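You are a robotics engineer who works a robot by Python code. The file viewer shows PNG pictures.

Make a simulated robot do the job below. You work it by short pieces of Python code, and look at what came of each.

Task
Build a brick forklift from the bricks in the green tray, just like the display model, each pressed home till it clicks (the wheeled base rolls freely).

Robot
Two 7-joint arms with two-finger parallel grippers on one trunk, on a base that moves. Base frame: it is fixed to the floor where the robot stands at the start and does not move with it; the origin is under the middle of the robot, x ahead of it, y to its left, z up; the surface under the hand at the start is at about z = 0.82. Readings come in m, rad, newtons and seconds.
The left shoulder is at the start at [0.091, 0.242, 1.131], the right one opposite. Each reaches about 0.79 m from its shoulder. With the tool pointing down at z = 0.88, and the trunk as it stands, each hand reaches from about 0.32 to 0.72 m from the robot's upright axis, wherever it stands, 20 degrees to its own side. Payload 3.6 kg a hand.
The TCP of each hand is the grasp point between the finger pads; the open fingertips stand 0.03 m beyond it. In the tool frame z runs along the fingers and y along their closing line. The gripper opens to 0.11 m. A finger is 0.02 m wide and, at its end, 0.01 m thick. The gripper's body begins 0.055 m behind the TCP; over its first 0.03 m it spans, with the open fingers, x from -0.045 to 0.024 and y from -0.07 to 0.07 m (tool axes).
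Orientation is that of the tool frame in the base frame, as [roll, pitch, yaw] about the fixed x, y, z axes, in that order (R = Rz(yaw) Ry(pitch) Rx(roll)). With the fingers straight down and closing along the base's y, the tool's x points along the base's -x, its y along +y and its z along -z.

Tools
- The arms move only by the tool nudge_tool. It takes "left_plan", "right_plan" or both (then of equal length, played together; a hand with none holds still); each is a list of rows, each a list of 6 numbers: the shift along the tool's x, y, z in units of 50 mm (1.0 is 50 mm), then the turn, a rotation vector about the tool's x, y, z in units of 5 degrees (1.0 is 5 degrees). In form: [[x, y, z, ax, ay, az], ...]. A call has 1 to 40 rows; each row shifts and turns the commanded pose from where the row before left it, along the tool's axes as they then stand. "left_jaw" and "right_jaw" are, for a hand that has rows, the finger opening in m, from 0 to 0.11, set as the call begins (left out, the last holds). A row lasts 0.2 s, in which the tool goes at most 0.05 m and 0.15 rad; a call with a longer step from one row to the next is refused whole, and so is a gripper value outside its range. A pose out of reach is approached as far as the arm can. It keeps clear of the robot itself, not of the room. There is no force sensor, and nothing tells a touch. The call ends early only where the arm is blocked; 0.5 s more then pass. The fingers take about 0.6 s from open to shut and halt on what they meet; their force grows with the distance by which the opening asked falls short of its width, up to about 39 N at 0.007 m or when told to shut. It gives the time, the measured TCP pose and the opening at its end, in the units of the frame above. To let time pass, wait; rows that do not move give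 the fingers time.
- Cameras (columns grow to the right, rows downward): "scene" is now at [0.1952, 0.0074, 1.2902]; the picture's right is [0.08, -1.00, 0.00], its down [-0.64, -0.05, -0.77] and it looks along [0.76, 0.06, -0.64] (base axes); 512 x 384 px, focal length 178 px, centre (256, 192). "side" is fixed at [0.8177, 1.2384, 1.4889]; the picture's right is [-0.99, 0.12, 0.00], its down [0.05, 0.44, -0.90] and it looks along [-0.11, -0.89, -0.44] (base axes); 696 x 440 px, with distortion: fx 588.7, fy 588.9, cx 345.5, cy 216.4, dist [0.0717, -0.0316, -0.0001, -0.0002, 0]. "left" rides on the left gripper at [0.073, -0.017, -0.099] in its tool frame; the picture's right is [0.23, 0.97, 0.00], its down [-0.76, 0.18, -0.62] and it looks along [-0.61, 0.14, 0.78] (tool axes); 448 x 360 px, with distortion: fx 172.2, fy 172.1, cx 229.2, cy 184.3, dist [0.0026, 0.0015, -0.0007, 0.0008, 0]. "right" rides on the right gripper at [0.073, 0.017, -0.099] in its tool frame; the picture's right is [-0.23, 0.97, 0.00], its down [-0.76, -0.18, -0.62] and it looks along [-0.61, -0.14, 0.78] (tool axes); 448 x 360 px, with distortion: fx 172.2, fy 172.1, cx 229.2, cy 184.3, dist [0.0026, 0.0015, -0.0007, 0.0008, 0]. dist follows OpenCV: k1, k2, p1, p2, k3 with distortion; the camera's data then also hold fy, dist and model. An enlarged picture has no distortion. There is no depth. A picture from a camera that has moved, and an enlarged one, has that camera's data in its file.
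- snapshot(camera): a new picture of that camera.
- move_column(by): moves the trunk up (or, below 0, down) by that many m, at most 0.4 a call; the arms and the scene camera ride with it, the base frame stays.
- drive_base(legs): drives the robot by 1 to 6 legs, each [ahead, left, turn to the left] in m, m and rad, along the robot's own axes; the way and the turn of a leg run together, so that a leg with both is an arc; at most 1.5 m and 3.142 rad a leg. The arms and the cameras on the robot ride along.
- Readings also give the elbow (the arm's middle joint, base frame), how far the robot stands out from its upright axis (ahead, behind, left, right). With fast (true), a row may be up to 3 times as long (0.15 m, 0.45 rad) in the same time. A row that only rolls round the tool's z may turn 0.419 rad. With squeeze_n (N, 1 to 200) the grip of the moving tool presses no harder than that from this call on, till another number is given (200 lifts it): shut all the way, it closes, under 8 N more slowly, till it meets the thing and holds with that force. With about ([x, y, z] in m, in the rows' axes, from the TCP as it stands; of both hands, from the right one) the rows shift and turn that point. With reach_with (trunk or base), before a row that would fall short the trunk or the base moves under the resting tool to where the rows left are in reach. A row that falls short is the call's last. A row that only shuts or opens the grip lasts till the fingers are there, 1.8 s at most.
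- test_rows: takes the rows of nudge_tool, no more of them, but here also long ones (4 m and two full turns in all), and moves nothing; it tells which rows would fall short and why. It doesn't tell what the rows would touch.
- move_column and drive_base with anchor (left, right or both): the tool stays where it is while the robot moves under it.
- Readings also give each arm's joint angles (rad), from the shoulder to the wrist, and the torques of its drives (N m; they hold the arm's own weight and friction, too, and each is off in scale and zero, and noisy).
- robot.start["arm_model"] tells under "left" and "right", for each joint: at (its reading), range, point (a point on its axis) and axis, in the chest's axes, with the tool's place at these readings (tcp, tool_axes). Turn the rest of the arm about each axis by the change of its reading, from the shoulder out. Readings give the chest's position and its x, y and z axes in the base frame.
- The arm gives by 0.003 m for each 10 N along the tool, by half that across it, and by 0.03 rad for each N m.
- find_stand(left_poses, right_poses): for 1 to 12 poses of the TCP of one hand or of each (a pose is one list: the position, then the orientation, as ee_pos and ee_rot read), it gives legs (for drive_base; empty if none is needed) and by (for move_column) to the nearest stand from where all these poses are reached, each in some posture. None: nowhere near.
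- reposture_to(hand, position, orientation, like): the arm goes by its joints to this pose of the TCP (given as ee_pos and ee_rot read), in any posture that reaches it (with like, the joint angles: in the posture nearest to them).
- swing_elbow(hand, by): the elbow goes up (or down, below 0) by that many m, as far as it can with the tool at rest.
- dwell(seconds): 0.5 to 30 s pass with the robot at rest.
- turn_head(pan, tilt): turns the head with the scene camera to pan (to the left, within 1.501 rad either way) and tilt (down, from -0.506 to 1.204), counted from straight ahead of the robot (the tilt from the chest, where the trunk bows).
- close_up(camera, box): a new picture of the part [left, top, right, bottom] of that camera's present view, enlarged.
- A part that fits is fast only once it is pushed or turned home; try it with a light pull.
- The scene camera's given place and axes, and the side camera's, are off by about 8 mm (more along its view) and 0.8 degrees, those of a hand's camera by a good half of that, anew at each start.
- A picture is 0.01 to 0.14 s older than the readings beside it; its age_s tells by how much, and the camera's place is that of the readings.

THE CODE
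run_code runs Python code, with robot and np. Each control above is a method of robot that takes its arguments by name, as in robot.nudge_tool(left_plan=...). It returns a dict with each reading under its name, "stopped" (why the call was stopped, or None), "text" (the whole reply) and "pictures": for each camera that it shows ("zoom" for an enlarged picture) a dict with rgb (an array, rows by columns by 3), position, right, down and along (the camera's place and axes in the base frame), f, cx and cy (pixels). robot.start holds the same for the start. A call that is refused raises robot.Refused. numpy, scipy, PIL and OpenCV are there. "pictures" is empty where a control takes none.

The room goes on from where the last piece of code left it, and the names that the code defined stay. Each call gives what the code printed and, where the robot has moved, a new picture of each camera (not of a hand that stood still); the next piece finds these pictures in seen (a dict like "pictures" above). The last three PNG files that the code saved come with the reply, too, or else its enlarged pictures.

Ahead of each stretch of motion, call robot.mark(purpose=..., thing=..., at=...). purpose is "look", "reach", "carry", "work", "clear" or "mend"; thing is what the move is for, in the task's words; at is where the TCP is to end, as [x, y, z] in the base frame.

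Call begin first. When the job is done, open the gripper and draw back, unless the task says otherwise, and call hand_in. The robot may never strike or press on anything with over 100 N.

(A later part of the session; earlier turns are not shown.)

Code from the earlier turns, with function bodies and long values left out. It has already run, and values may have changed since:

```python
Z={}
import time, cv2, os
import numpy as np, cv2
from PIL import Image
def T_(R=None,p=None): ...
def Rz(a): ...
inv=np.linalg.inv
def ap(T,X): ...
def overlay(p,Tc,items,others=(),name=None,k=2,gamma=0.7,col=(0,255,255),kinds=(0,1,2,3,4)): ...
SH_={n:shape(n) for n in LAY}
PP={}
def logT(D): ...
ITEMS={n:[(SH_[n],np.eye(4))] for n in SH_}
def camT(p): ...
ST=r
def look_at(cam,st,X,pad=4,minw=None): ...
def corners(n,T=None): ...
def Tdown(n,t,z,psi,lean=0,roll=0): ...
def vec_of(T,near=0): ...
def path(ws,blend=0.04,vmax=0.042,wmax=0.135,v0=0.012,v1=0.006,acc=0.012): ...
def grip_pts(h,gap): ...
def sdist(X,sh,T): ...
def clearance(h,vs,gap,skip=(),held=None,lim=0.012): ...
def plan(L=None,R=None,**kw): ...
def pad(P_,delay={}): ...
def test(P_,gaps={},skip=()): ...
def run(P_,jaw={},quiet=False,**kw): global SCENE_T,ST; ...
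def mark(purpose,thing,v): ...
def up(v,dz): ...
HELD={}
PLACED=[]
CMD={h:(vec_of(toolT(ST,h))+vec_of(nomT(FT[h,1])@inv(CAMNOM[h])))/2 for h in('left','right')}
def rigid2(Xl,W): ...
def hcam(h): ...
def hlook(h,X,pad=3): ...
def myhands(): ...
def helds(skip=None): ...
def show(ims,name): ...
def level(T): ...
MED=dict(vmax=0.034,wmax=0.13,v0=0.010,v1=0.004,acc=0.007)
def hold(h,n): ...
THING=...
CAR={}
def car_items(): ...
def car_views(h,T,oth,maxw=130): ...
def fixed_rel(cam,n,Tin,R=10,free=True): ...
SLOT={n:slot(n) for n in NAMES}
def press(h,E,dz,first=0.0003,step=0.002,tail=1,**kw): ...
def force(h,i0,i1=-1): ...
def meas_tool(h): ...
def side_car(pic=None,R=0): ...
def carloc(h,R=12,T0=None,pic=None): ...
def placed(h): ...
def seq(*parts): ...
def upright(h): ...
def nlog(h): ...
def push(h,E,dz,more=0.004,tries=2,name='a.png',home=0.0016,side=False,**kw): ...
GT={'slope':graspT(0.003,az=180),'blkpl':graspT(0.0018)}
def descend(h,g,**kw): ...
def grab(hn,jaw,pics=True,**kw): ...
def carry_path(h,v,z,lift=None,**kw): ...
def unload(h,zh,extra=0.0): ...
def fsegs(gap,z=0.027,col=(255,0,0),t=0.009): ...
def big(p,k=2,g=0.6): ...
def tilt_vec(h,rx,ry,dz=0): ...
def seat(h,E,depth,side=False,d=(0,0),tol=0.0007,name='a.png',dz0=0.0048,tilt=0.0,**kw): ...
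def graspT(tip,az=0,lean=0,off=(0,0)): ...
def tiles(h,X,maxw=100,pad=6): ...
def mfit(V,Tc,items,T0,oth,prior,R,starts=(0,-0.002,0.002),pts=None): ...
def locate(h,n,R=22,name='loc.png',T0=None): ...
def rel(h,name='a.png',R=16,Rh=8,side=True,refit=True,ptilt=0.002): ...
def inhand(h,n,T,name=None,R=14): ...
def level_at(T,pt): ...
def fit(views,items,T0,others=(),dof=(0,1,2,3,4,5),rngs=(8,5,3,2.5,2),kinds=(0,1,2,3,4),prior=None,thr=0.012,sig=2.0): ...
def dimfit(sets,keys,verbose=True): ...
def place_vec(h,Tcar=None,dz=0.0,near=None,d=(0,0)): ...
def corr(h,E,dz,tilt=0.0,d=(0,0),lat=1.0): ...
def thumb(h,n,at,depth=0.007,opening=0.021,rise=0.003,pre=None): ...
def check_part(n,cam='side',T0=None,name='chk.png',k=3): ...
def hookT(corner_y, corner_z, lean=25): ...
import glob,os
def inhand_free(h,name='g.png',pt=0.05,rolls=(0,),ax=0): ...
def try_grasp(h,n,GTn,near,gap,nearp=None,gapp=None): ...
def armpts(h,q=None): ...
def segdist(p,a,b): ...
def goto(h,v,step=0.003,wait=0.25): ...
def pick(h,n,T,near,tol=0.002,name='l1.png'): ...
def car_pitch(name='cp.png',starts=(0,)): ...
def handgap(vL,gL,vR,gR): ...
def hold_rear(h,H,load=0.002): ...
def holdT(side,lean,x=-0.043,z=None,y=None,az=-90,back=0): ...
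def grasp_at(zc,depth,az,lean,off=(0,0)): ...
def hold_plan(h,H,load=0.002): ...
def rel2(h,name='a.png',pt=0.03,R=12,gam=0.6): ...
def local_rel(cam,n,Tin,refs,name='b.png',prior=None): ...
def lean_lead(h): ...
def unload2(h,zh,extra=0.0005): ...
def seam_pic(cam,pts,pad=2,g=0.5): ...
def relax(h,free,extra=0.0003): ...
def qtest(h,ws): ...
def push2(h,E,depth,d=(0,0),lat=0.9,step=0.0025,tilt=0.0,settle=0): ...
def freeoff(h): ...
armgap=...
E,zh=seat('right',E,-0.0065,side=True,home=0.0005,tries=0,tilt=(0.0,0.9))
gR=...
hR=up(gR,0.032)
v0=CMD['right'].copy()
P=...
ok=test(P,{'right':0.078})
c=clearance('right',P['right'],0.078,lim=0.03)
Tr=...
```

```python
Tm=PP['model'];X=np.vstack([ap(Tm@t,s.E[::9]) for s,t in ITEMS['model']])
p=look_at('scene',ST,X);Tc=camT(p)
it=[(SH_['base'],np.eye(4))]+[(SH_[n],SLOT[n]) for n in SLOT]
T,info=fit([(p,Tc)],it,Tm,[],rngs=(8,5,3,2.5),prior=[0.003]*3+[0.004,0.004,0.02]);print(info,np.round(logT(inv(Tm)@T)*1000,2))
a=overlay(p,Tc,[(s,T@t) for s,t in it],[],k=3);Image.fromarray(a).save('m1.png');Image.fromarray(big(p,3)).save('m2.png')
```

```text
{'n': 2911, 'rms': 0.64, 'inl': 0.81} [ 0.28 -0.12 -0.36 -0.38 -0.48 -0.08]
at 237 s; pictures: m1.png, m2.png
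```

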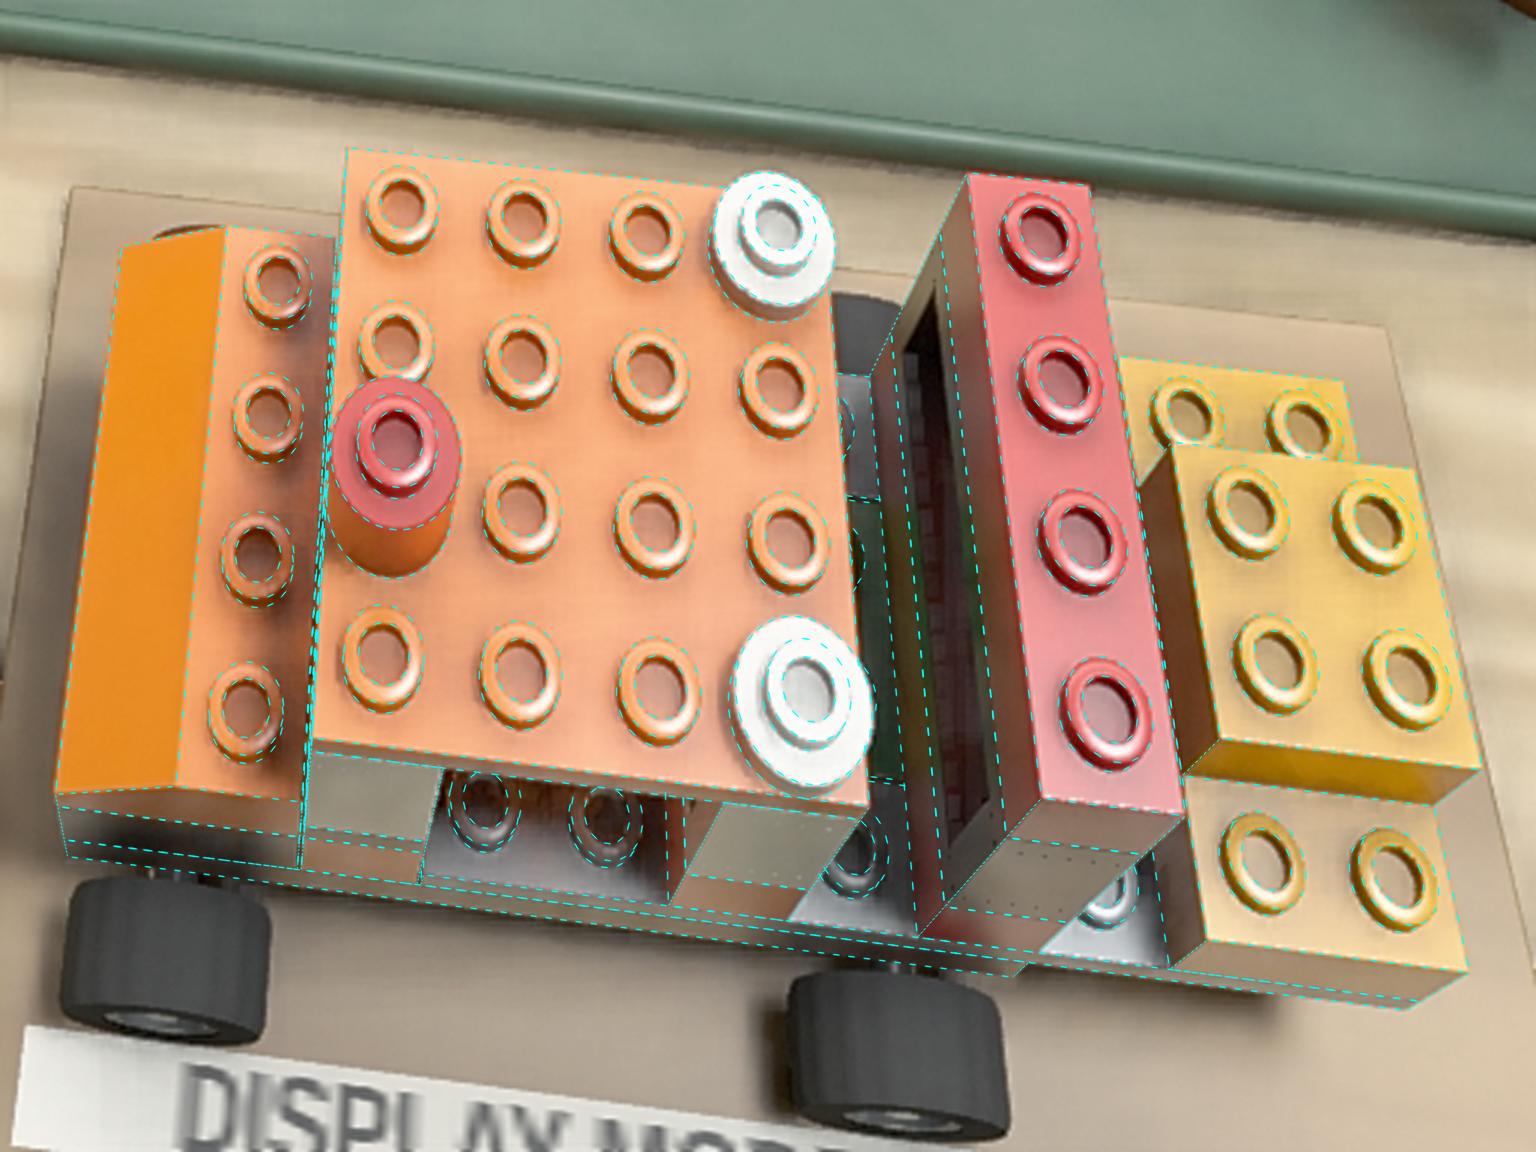

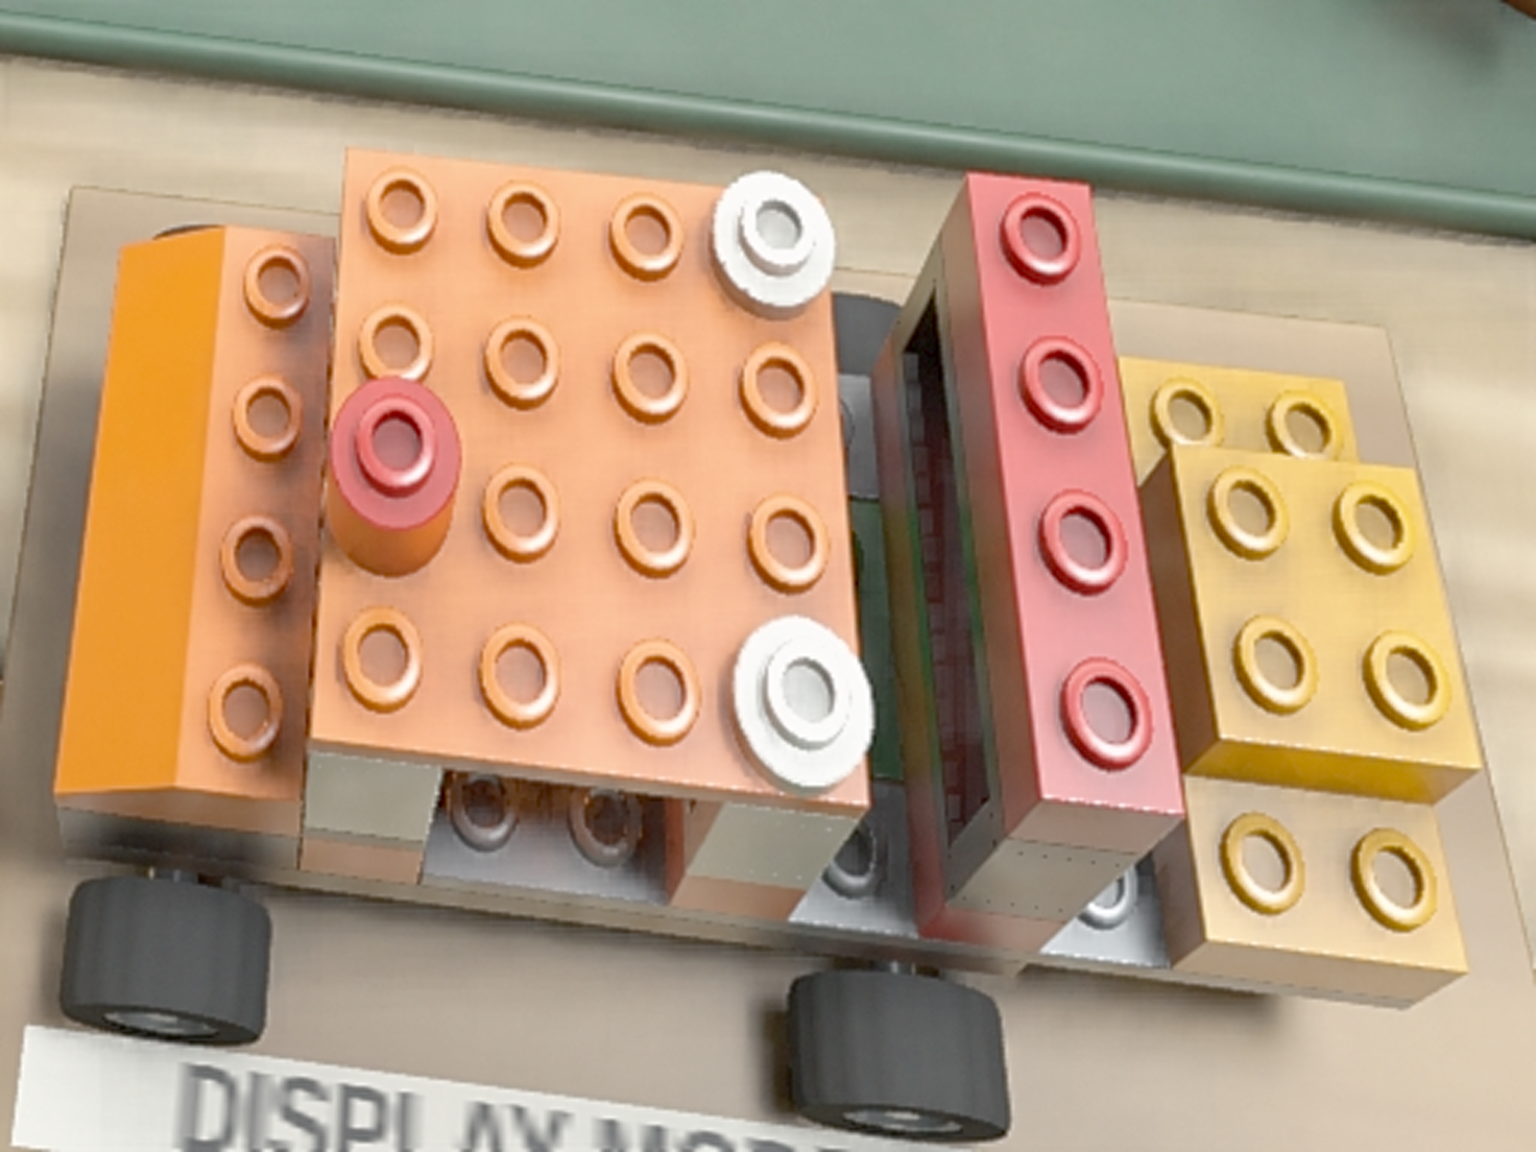

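```python
print([(k,type(v).__name__) for k,v in Z.items()])
print(sorted([f for f in glob.glob('*.png') if not f[0].isdigit()]))
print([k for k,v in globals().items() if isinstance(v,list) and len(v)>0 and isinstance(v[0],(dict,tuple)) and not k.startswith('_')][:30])
```

```text
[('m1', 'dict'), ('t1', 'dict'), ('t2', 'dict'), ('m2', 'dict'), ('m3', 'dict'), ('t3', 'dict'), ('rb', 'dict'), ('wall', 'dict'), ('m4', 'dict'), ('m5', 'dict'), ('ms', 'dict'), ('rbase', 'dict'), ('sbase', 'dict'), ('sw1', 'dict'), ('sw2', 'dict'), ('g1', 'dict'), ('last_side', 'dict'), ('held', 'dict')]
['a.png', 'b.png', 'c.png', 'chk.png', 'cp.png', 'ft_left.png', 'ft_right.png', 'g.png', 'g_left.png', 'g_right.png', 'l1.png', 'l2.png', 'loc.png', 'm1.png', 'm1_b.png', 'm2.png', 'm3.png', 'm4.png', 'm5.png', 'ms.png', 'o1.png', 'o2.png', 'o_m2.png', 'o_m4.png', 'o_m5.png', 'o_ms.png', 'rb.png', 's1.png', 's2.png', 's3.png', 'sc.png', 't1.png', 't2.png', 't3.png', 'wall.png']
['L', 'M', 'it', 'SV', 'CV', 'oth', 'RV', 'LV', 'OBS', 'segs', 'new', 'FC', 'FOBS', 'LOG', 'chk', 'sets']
at 237 s; pictures: none, as the robot has not moved
```

```python
ims=[cv2.resize(big(Z[k],2),(896,716)) for k in ('m1','m2','m3','m4')]
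show(ims,'m_all.png')
```

```text
at 237 s; pictures: m_all.png
```

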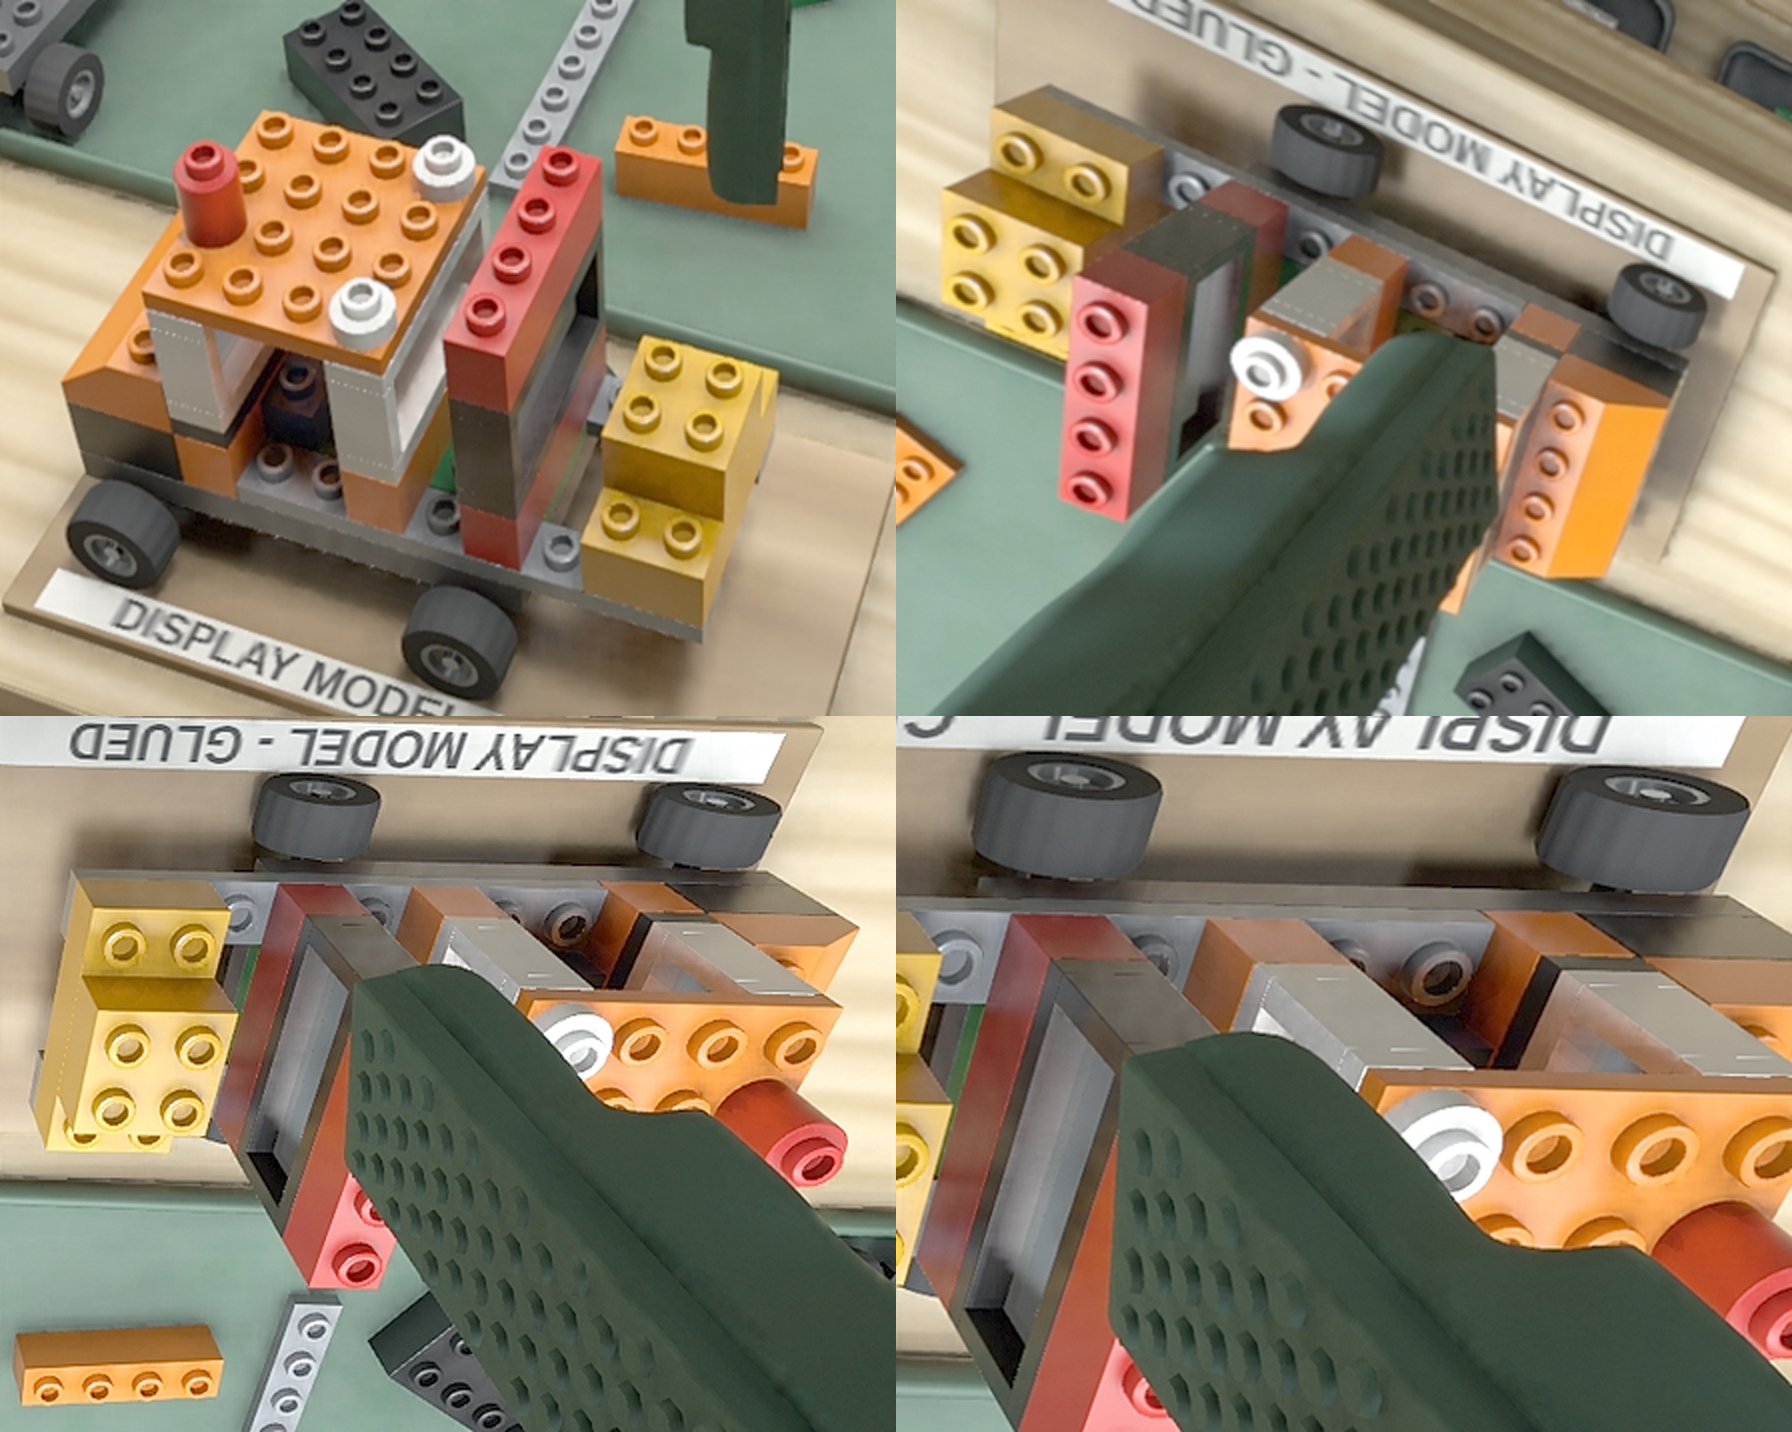

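View /tmp/nonexistent.png

```text
The path /tmp/nonexistent.png does not exist. Please provide a valid path.
```

```python
r=pick('right','roof',Tr,-120,tol=0.0016)
if r is True:
    Th=inhand_free('right',name=None,rolls=(0,),ax=1)
    upright('right');v=place_vec('right',dz=0.010,near=-170);print(v)
    v0=CMD['right'];a=v0+[0.0,0.02,0.10,-5,0,0];m=np.array([0.645,0.30,0.995,-170,0,0]);b=v.copy();b[2]=0.995;b[0]+=0.004
    P={'right':path([v0,up(v0,0.03),a,m,b,v],**MED,blend=0.025)}
    ok=test(P);print(clearance('right',P['right'],0.0626,held=HELD['right'],lim=0.025),[handgap(CMD['left'],0.046,b_,0.063)[0] for b_ in P['right'][-8:]],[armgap(b_,0.063) for b_ in P['right'][-8:]])
```

```text
right t=237.8 at [627.4  51.4 856.3] [-1.1979e+02  1.7000e-01  2.0000e-02] meas-cmd [ 0.8  -0.97 -1.25] [-0.06  0.17  0.02] gap 0.0777 q [1.702, 0.934, -1.787, 2.096, -2.231, 1.625, -0.332] tq [11.47, 1.47, 5.41, 0.22, -0.01, -0.11, -0.13]
right roof shift (2, -1) {'n': 908, 'rms': 0.47, 'inl': 0.88} d(n,t,z) [ 0.32 -0.1   0.12] rot [-0.01 -0.   -0.02] | finger tip in its frame [0.33 0.07 2.28]
tool vs wanted [-0.07 -0.33  0.12]
right t=238.7 at [627.5  51.1 855.9] [-1.1979e+02  1.7000e-01  2.0000e-02] meas-cmd [ 0.97 -1.23 -1.65] [-0.06  0.17  0.02] gap 0.0627 q [1.7, 0.934, -1.787, 2.094, -2.231, 1.625, -0.333] tq [11.69, 1.14, 5.66, 0.84, 0.04, -0.03, -0.11]
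in hand right roof (-4, 1) {'n': 853, 'rms': 0.5, 'inl': 0.88} p(mm)=[ 0.22 -0.23 30.89] rpy=[-1.7999e+02 -5.0000e-02 -8.9960e+01] tip above its foot 1.9
0 {'n': 858, 'rms': 0.49, 'inl': 0.88} p(mm)=[ 0.26 -0.21 30.84] rpy=[ 1.7999e+02 -8.0000e-02 -8.9970e+01] tilt [-0.01  0.08] tip above foot 1.8
[   0.63709099    0.43554211    0.96112846 -181.77648125   -0.
   -0.        ]
rows 18 every row is in reach
 clear right {'base': (6.6, 'held', 17.0)}
{'tray': (17.4, 'finger', 0.0), 'rim': (17.2, 'held', 0.0), 'base': (6.6, 'held', 17.0)} [178, 159, 134, 110, 91, 82, 83, 84] [np.float64(0.219), np.float64(0.188), np.float64(0.157), np.float64(0.127), np.float64(0.102), np.float64(0.089), np.float64(0.09), np.float64(0.092)]
at 239 s; pictures: scene, right, side, l1.png, g_right.png
```

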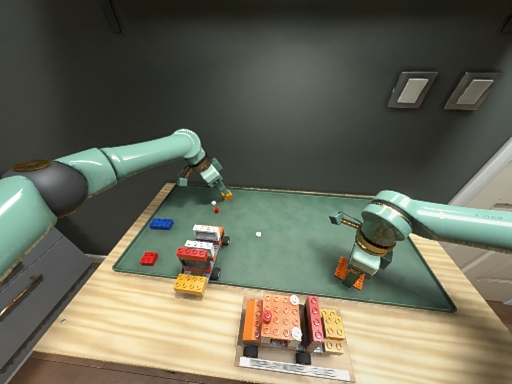

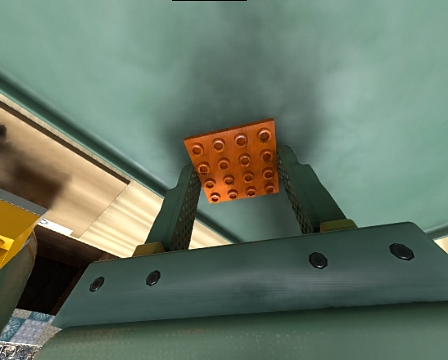

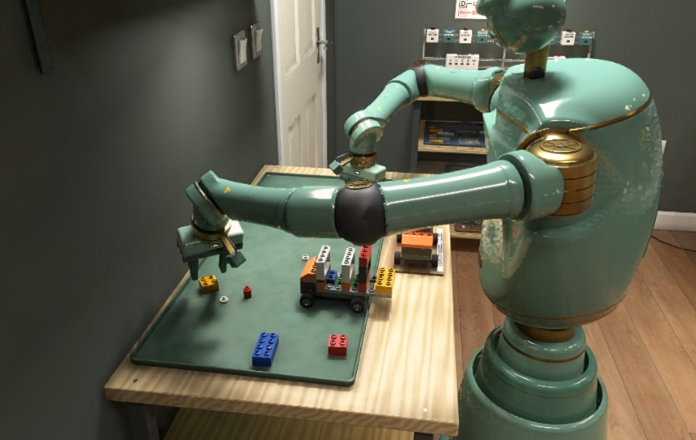

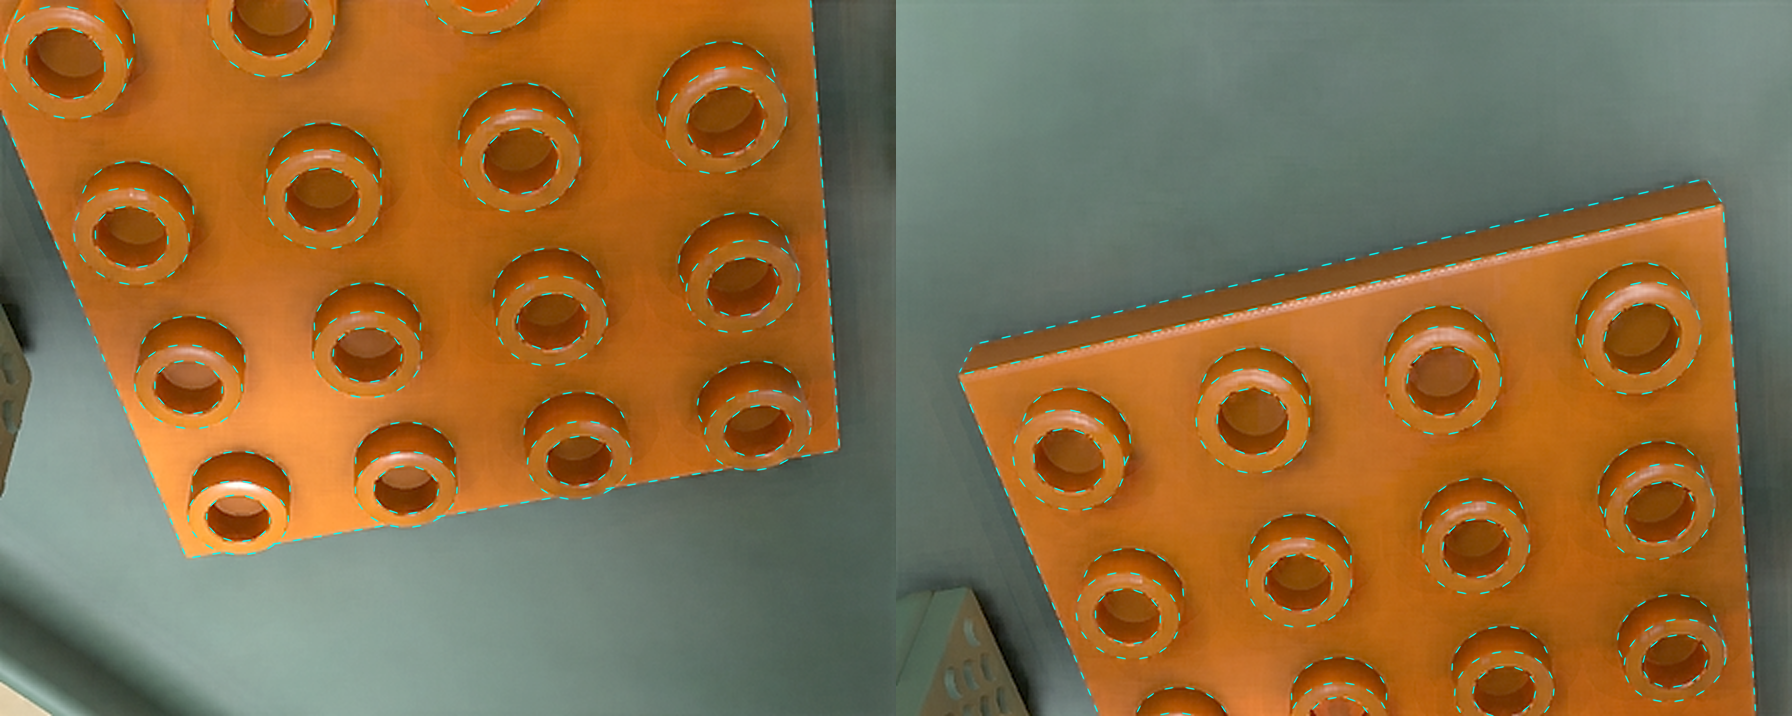

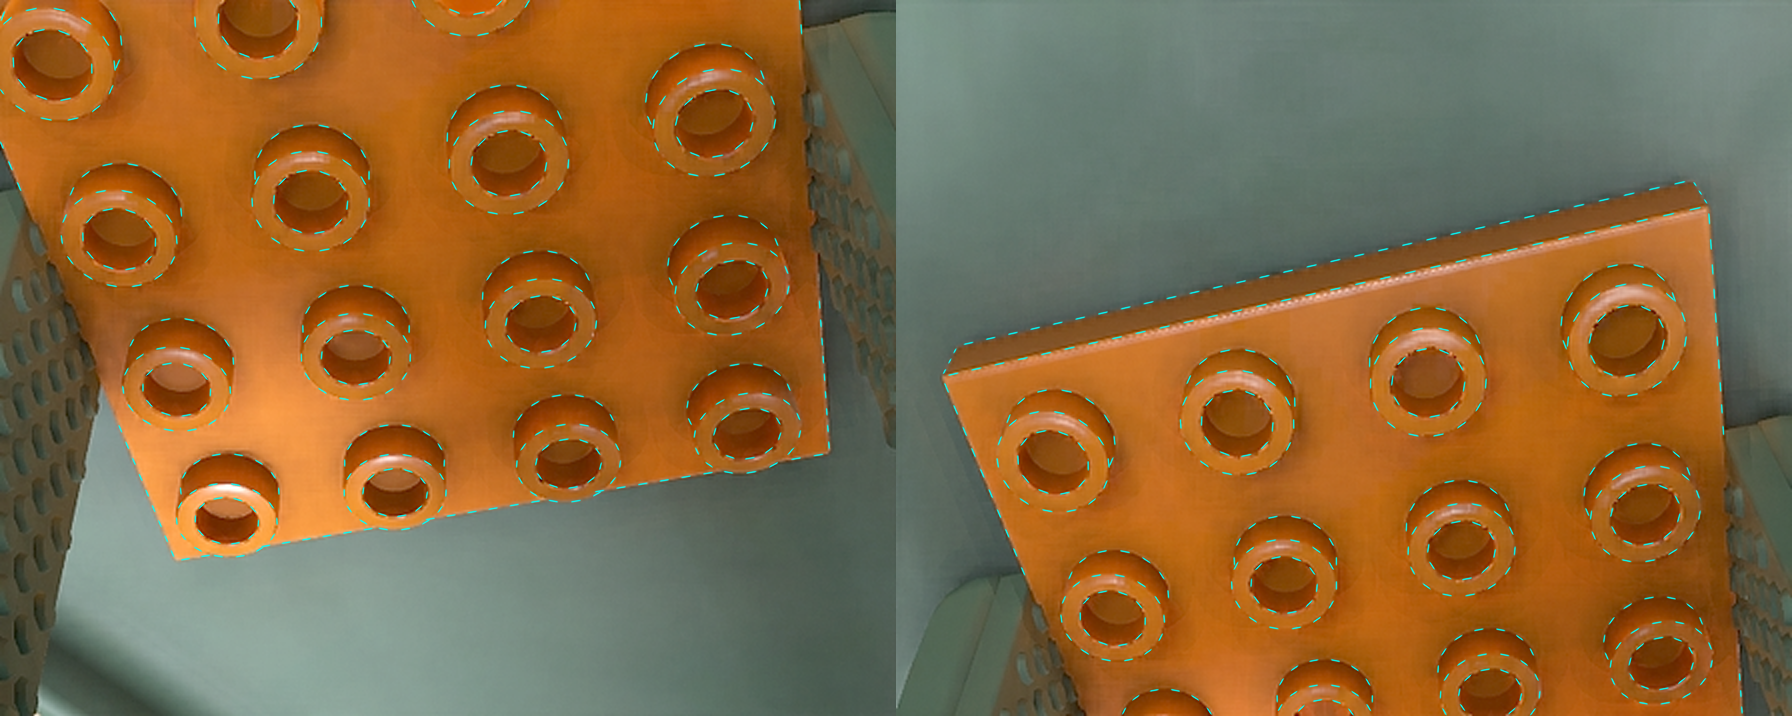

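```python
mark('carry',THING['roof'],place_vec('right',near=-170))
run(P);time.sleep(0.3)
E=rel('right',ptilt=0.01)
```

```text
right t=242.7 at [639.1 433.6 959.9] [-1.8179e+02 -1.7000e-01 -3.0000e-02] meas-cmd [ 1.97 -1.93 -1.23] [-0.01 -0.17 -0.03] gap 0.0627 q [1.801, -0.284, -1.548, 1.154, -2.183, 1.946, 0.857] tq [14.0, 1.06, 5.49, -0.4, 0.12, 0.05, -0.14]
 car in right (-2, -2) {'n': 667, 'rms': 1.15, 'inl': 0.56} vs map: d [ 2.47 -0.59  2.02] rot [-0.03 -0.47 -0.05]
 held roof (0, 0) {'n': 837, 'rms': 0.48, 'inl': 0.86} moved in the grip [-0.05 -0.05  0.01] [0.06 0.1  0.02] tip above its foot 1.9
 => hand cam: part - slot (mm) [-0.6  -1.93  8.01] rot (deg) [-0.41  0.13  0.07]
 => side cam: part - slot (mm) [ 0.59 -2.05  9.01] rot [-0.38  0.08  0.07] 0.79 363 | car vs map [-0.02 -0.2   0.18] [-0.02  0.12  0.07] 0.73
at 243 s; pictures: scene, right, side, a.png
```

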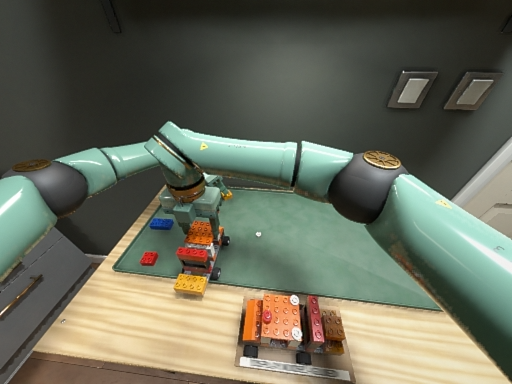

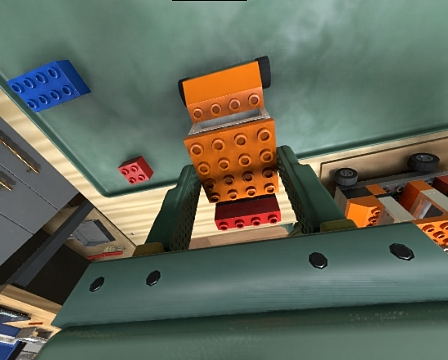

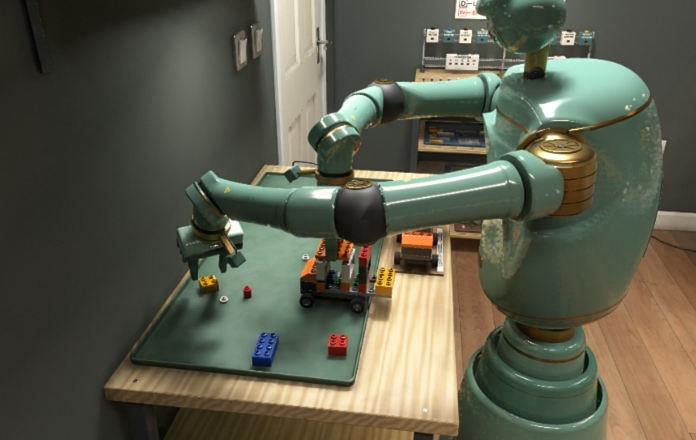

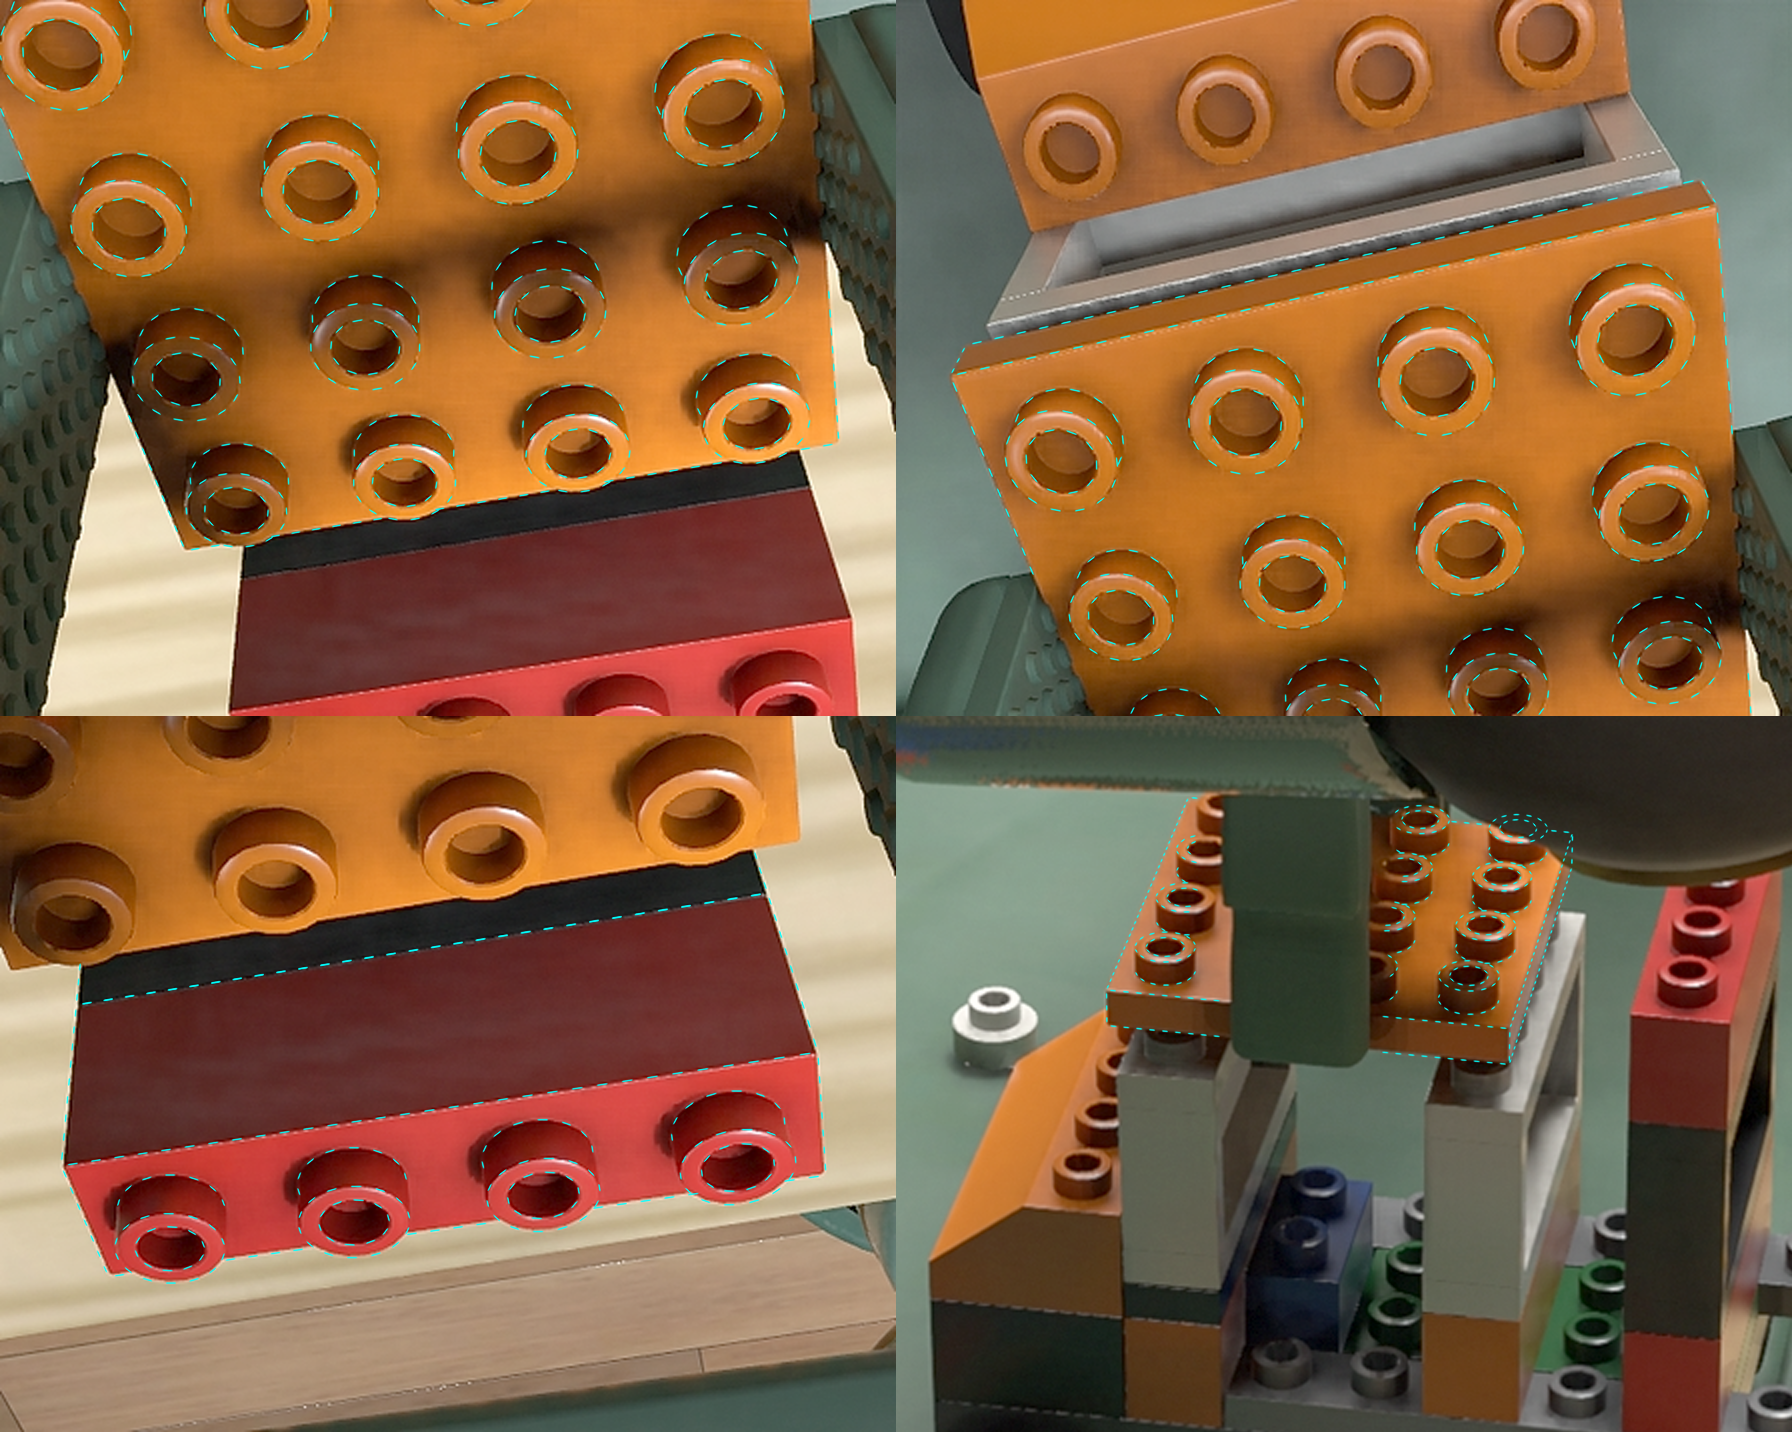

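```python
Rq=T_(SLOT['roof'][:3,:3].copy(),[0,0,0]);HELD['right']=('roof',HELD['right'][1]@inv(Rq));SLOT['roof']=T_(None,SLOT['roof'][:3,3])
def carloc_sub(h,names,pic='c.png'):
    T0=CAR[h];Tc=hcam(h);it=[(SH_[m],SLOT[m]) for m in names];oth=myhands()+helds()+[(SH_[m],T0@SLOT[m]) for m in PLACED if m not in names]
    X=np.vstack([corners(m,T0@SLOT[m]) for m in names]);V=tiles(h,X,pad=4)
    T,info=fit([(p,Tc) for p in V],it,T0,oth,rngs=(7,4,3,2.5),prior=[0.003]*3+[0.002,0.002,0.02]);D=inv(PP['base'])@T
    n,Th=HELD[h];E=inv(T@SLOT[n])@Tdown(*CMD[h])@Th
    print(names,info,'vs map',np.round(D[:3,3]*1000,2),np.round(np.degrees(logT(D)[3:]),2),'=> part - slot',np.round(E[:3,3]*1000,2),np.round(np.degrees(logT(E)[3:]),2))
    if pic: show([overlay(p,Tc,[(s,T@t) for s,t in it],oth,k=2) for p in V],pic)
    return T,E
T1,E1=carloc_sub('right',['slope','ww1'])
T2,E2=carloc_sub('right',['red2','bw'],pic=None)
E=inv(CAR['right']@SLOT['roof'])@Tdown(*CMD['right'])@HELD['right'][1];print(np.round(E[:3,3]*1000,2),np.round(np.degrees(logT(E)[3:]),2))
a=fixed_rel('side','roof',SLOT['roof']@E)
```

```text
['slope', 'ww1'] {'n': 538, 'rms': 0.76, 'inl': 0.74} vs map [ 2.4  -0.56  2.2 ] [-0.03 -0.49 -0.02] => part - slot [-1.84  0.57  7.82] [0.13 0.43 0.04]
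['red2', 'bw'] {'n': 269, 'rms': 0.47, 'inl': 0.91} vs map [ 2.99 -0.69  1.54] [-0.03 -0.43  0.02] => part - slot [-2.5   0.71  8.49] [ 0.13  0.37 -0.  ]
[-1.93  0.6   8.01] [0.13 0.41 0.07]
 => side cam: part - slot (mm) [-2.32  0.6   8.32] rot [0.12 0.25 0.05] 0.84 363 | car vs map [-0.02 -0.18  0.17] [-0.03  0.12  0.07] 0.73
at 243 s; pictures: c.png
```

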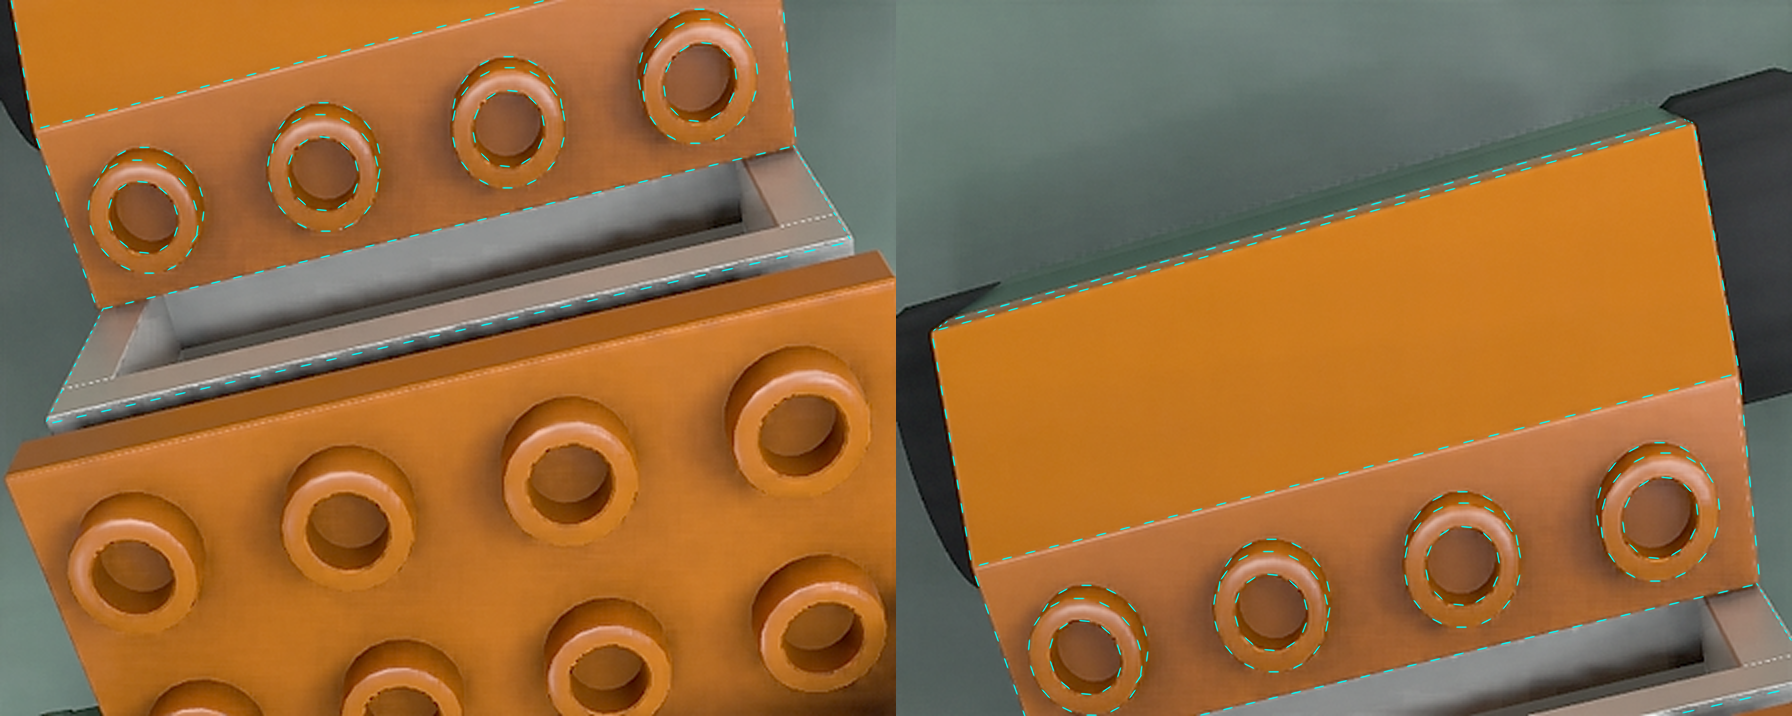

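```python
E[0,3]=-0.0021;E[2,3]=0.0082
goto('right',corr('right',E,0.0049,lat=0.92,tilt=(0,0.6)))
E=rel('right',ptilt=0.01,Rh=0)
```

```text
car in right (0, 0) {'n': 723, 'rms': 1.26, 'inl': 0.57} vs map: d [ 3.48 -1.4   1.19] rot [-0.11 -1.04 -0.13]
 held roof 0 {'n': 864, 'rms': 0.5, 'inl': 0.87} moved in the grip [ 0.   -0.01  0.01] [-0.   -0.01  0.01] tip above its foot 1.9
 => hand cam: part - slot (mm) [-0.33  0.75  5.55] rot (deg) [0.21 0.72 0.1 ]
 => side cam: part - slot (mm) [-0.7   0.76  5.68] rot [0.2  0.36 0.11] 0.82 366 | car vs map [-0.15 -0.   -0.03] [-0.03  0.12  0.05] 0.74
at 243 s; pictures: scene, side, a.png
```

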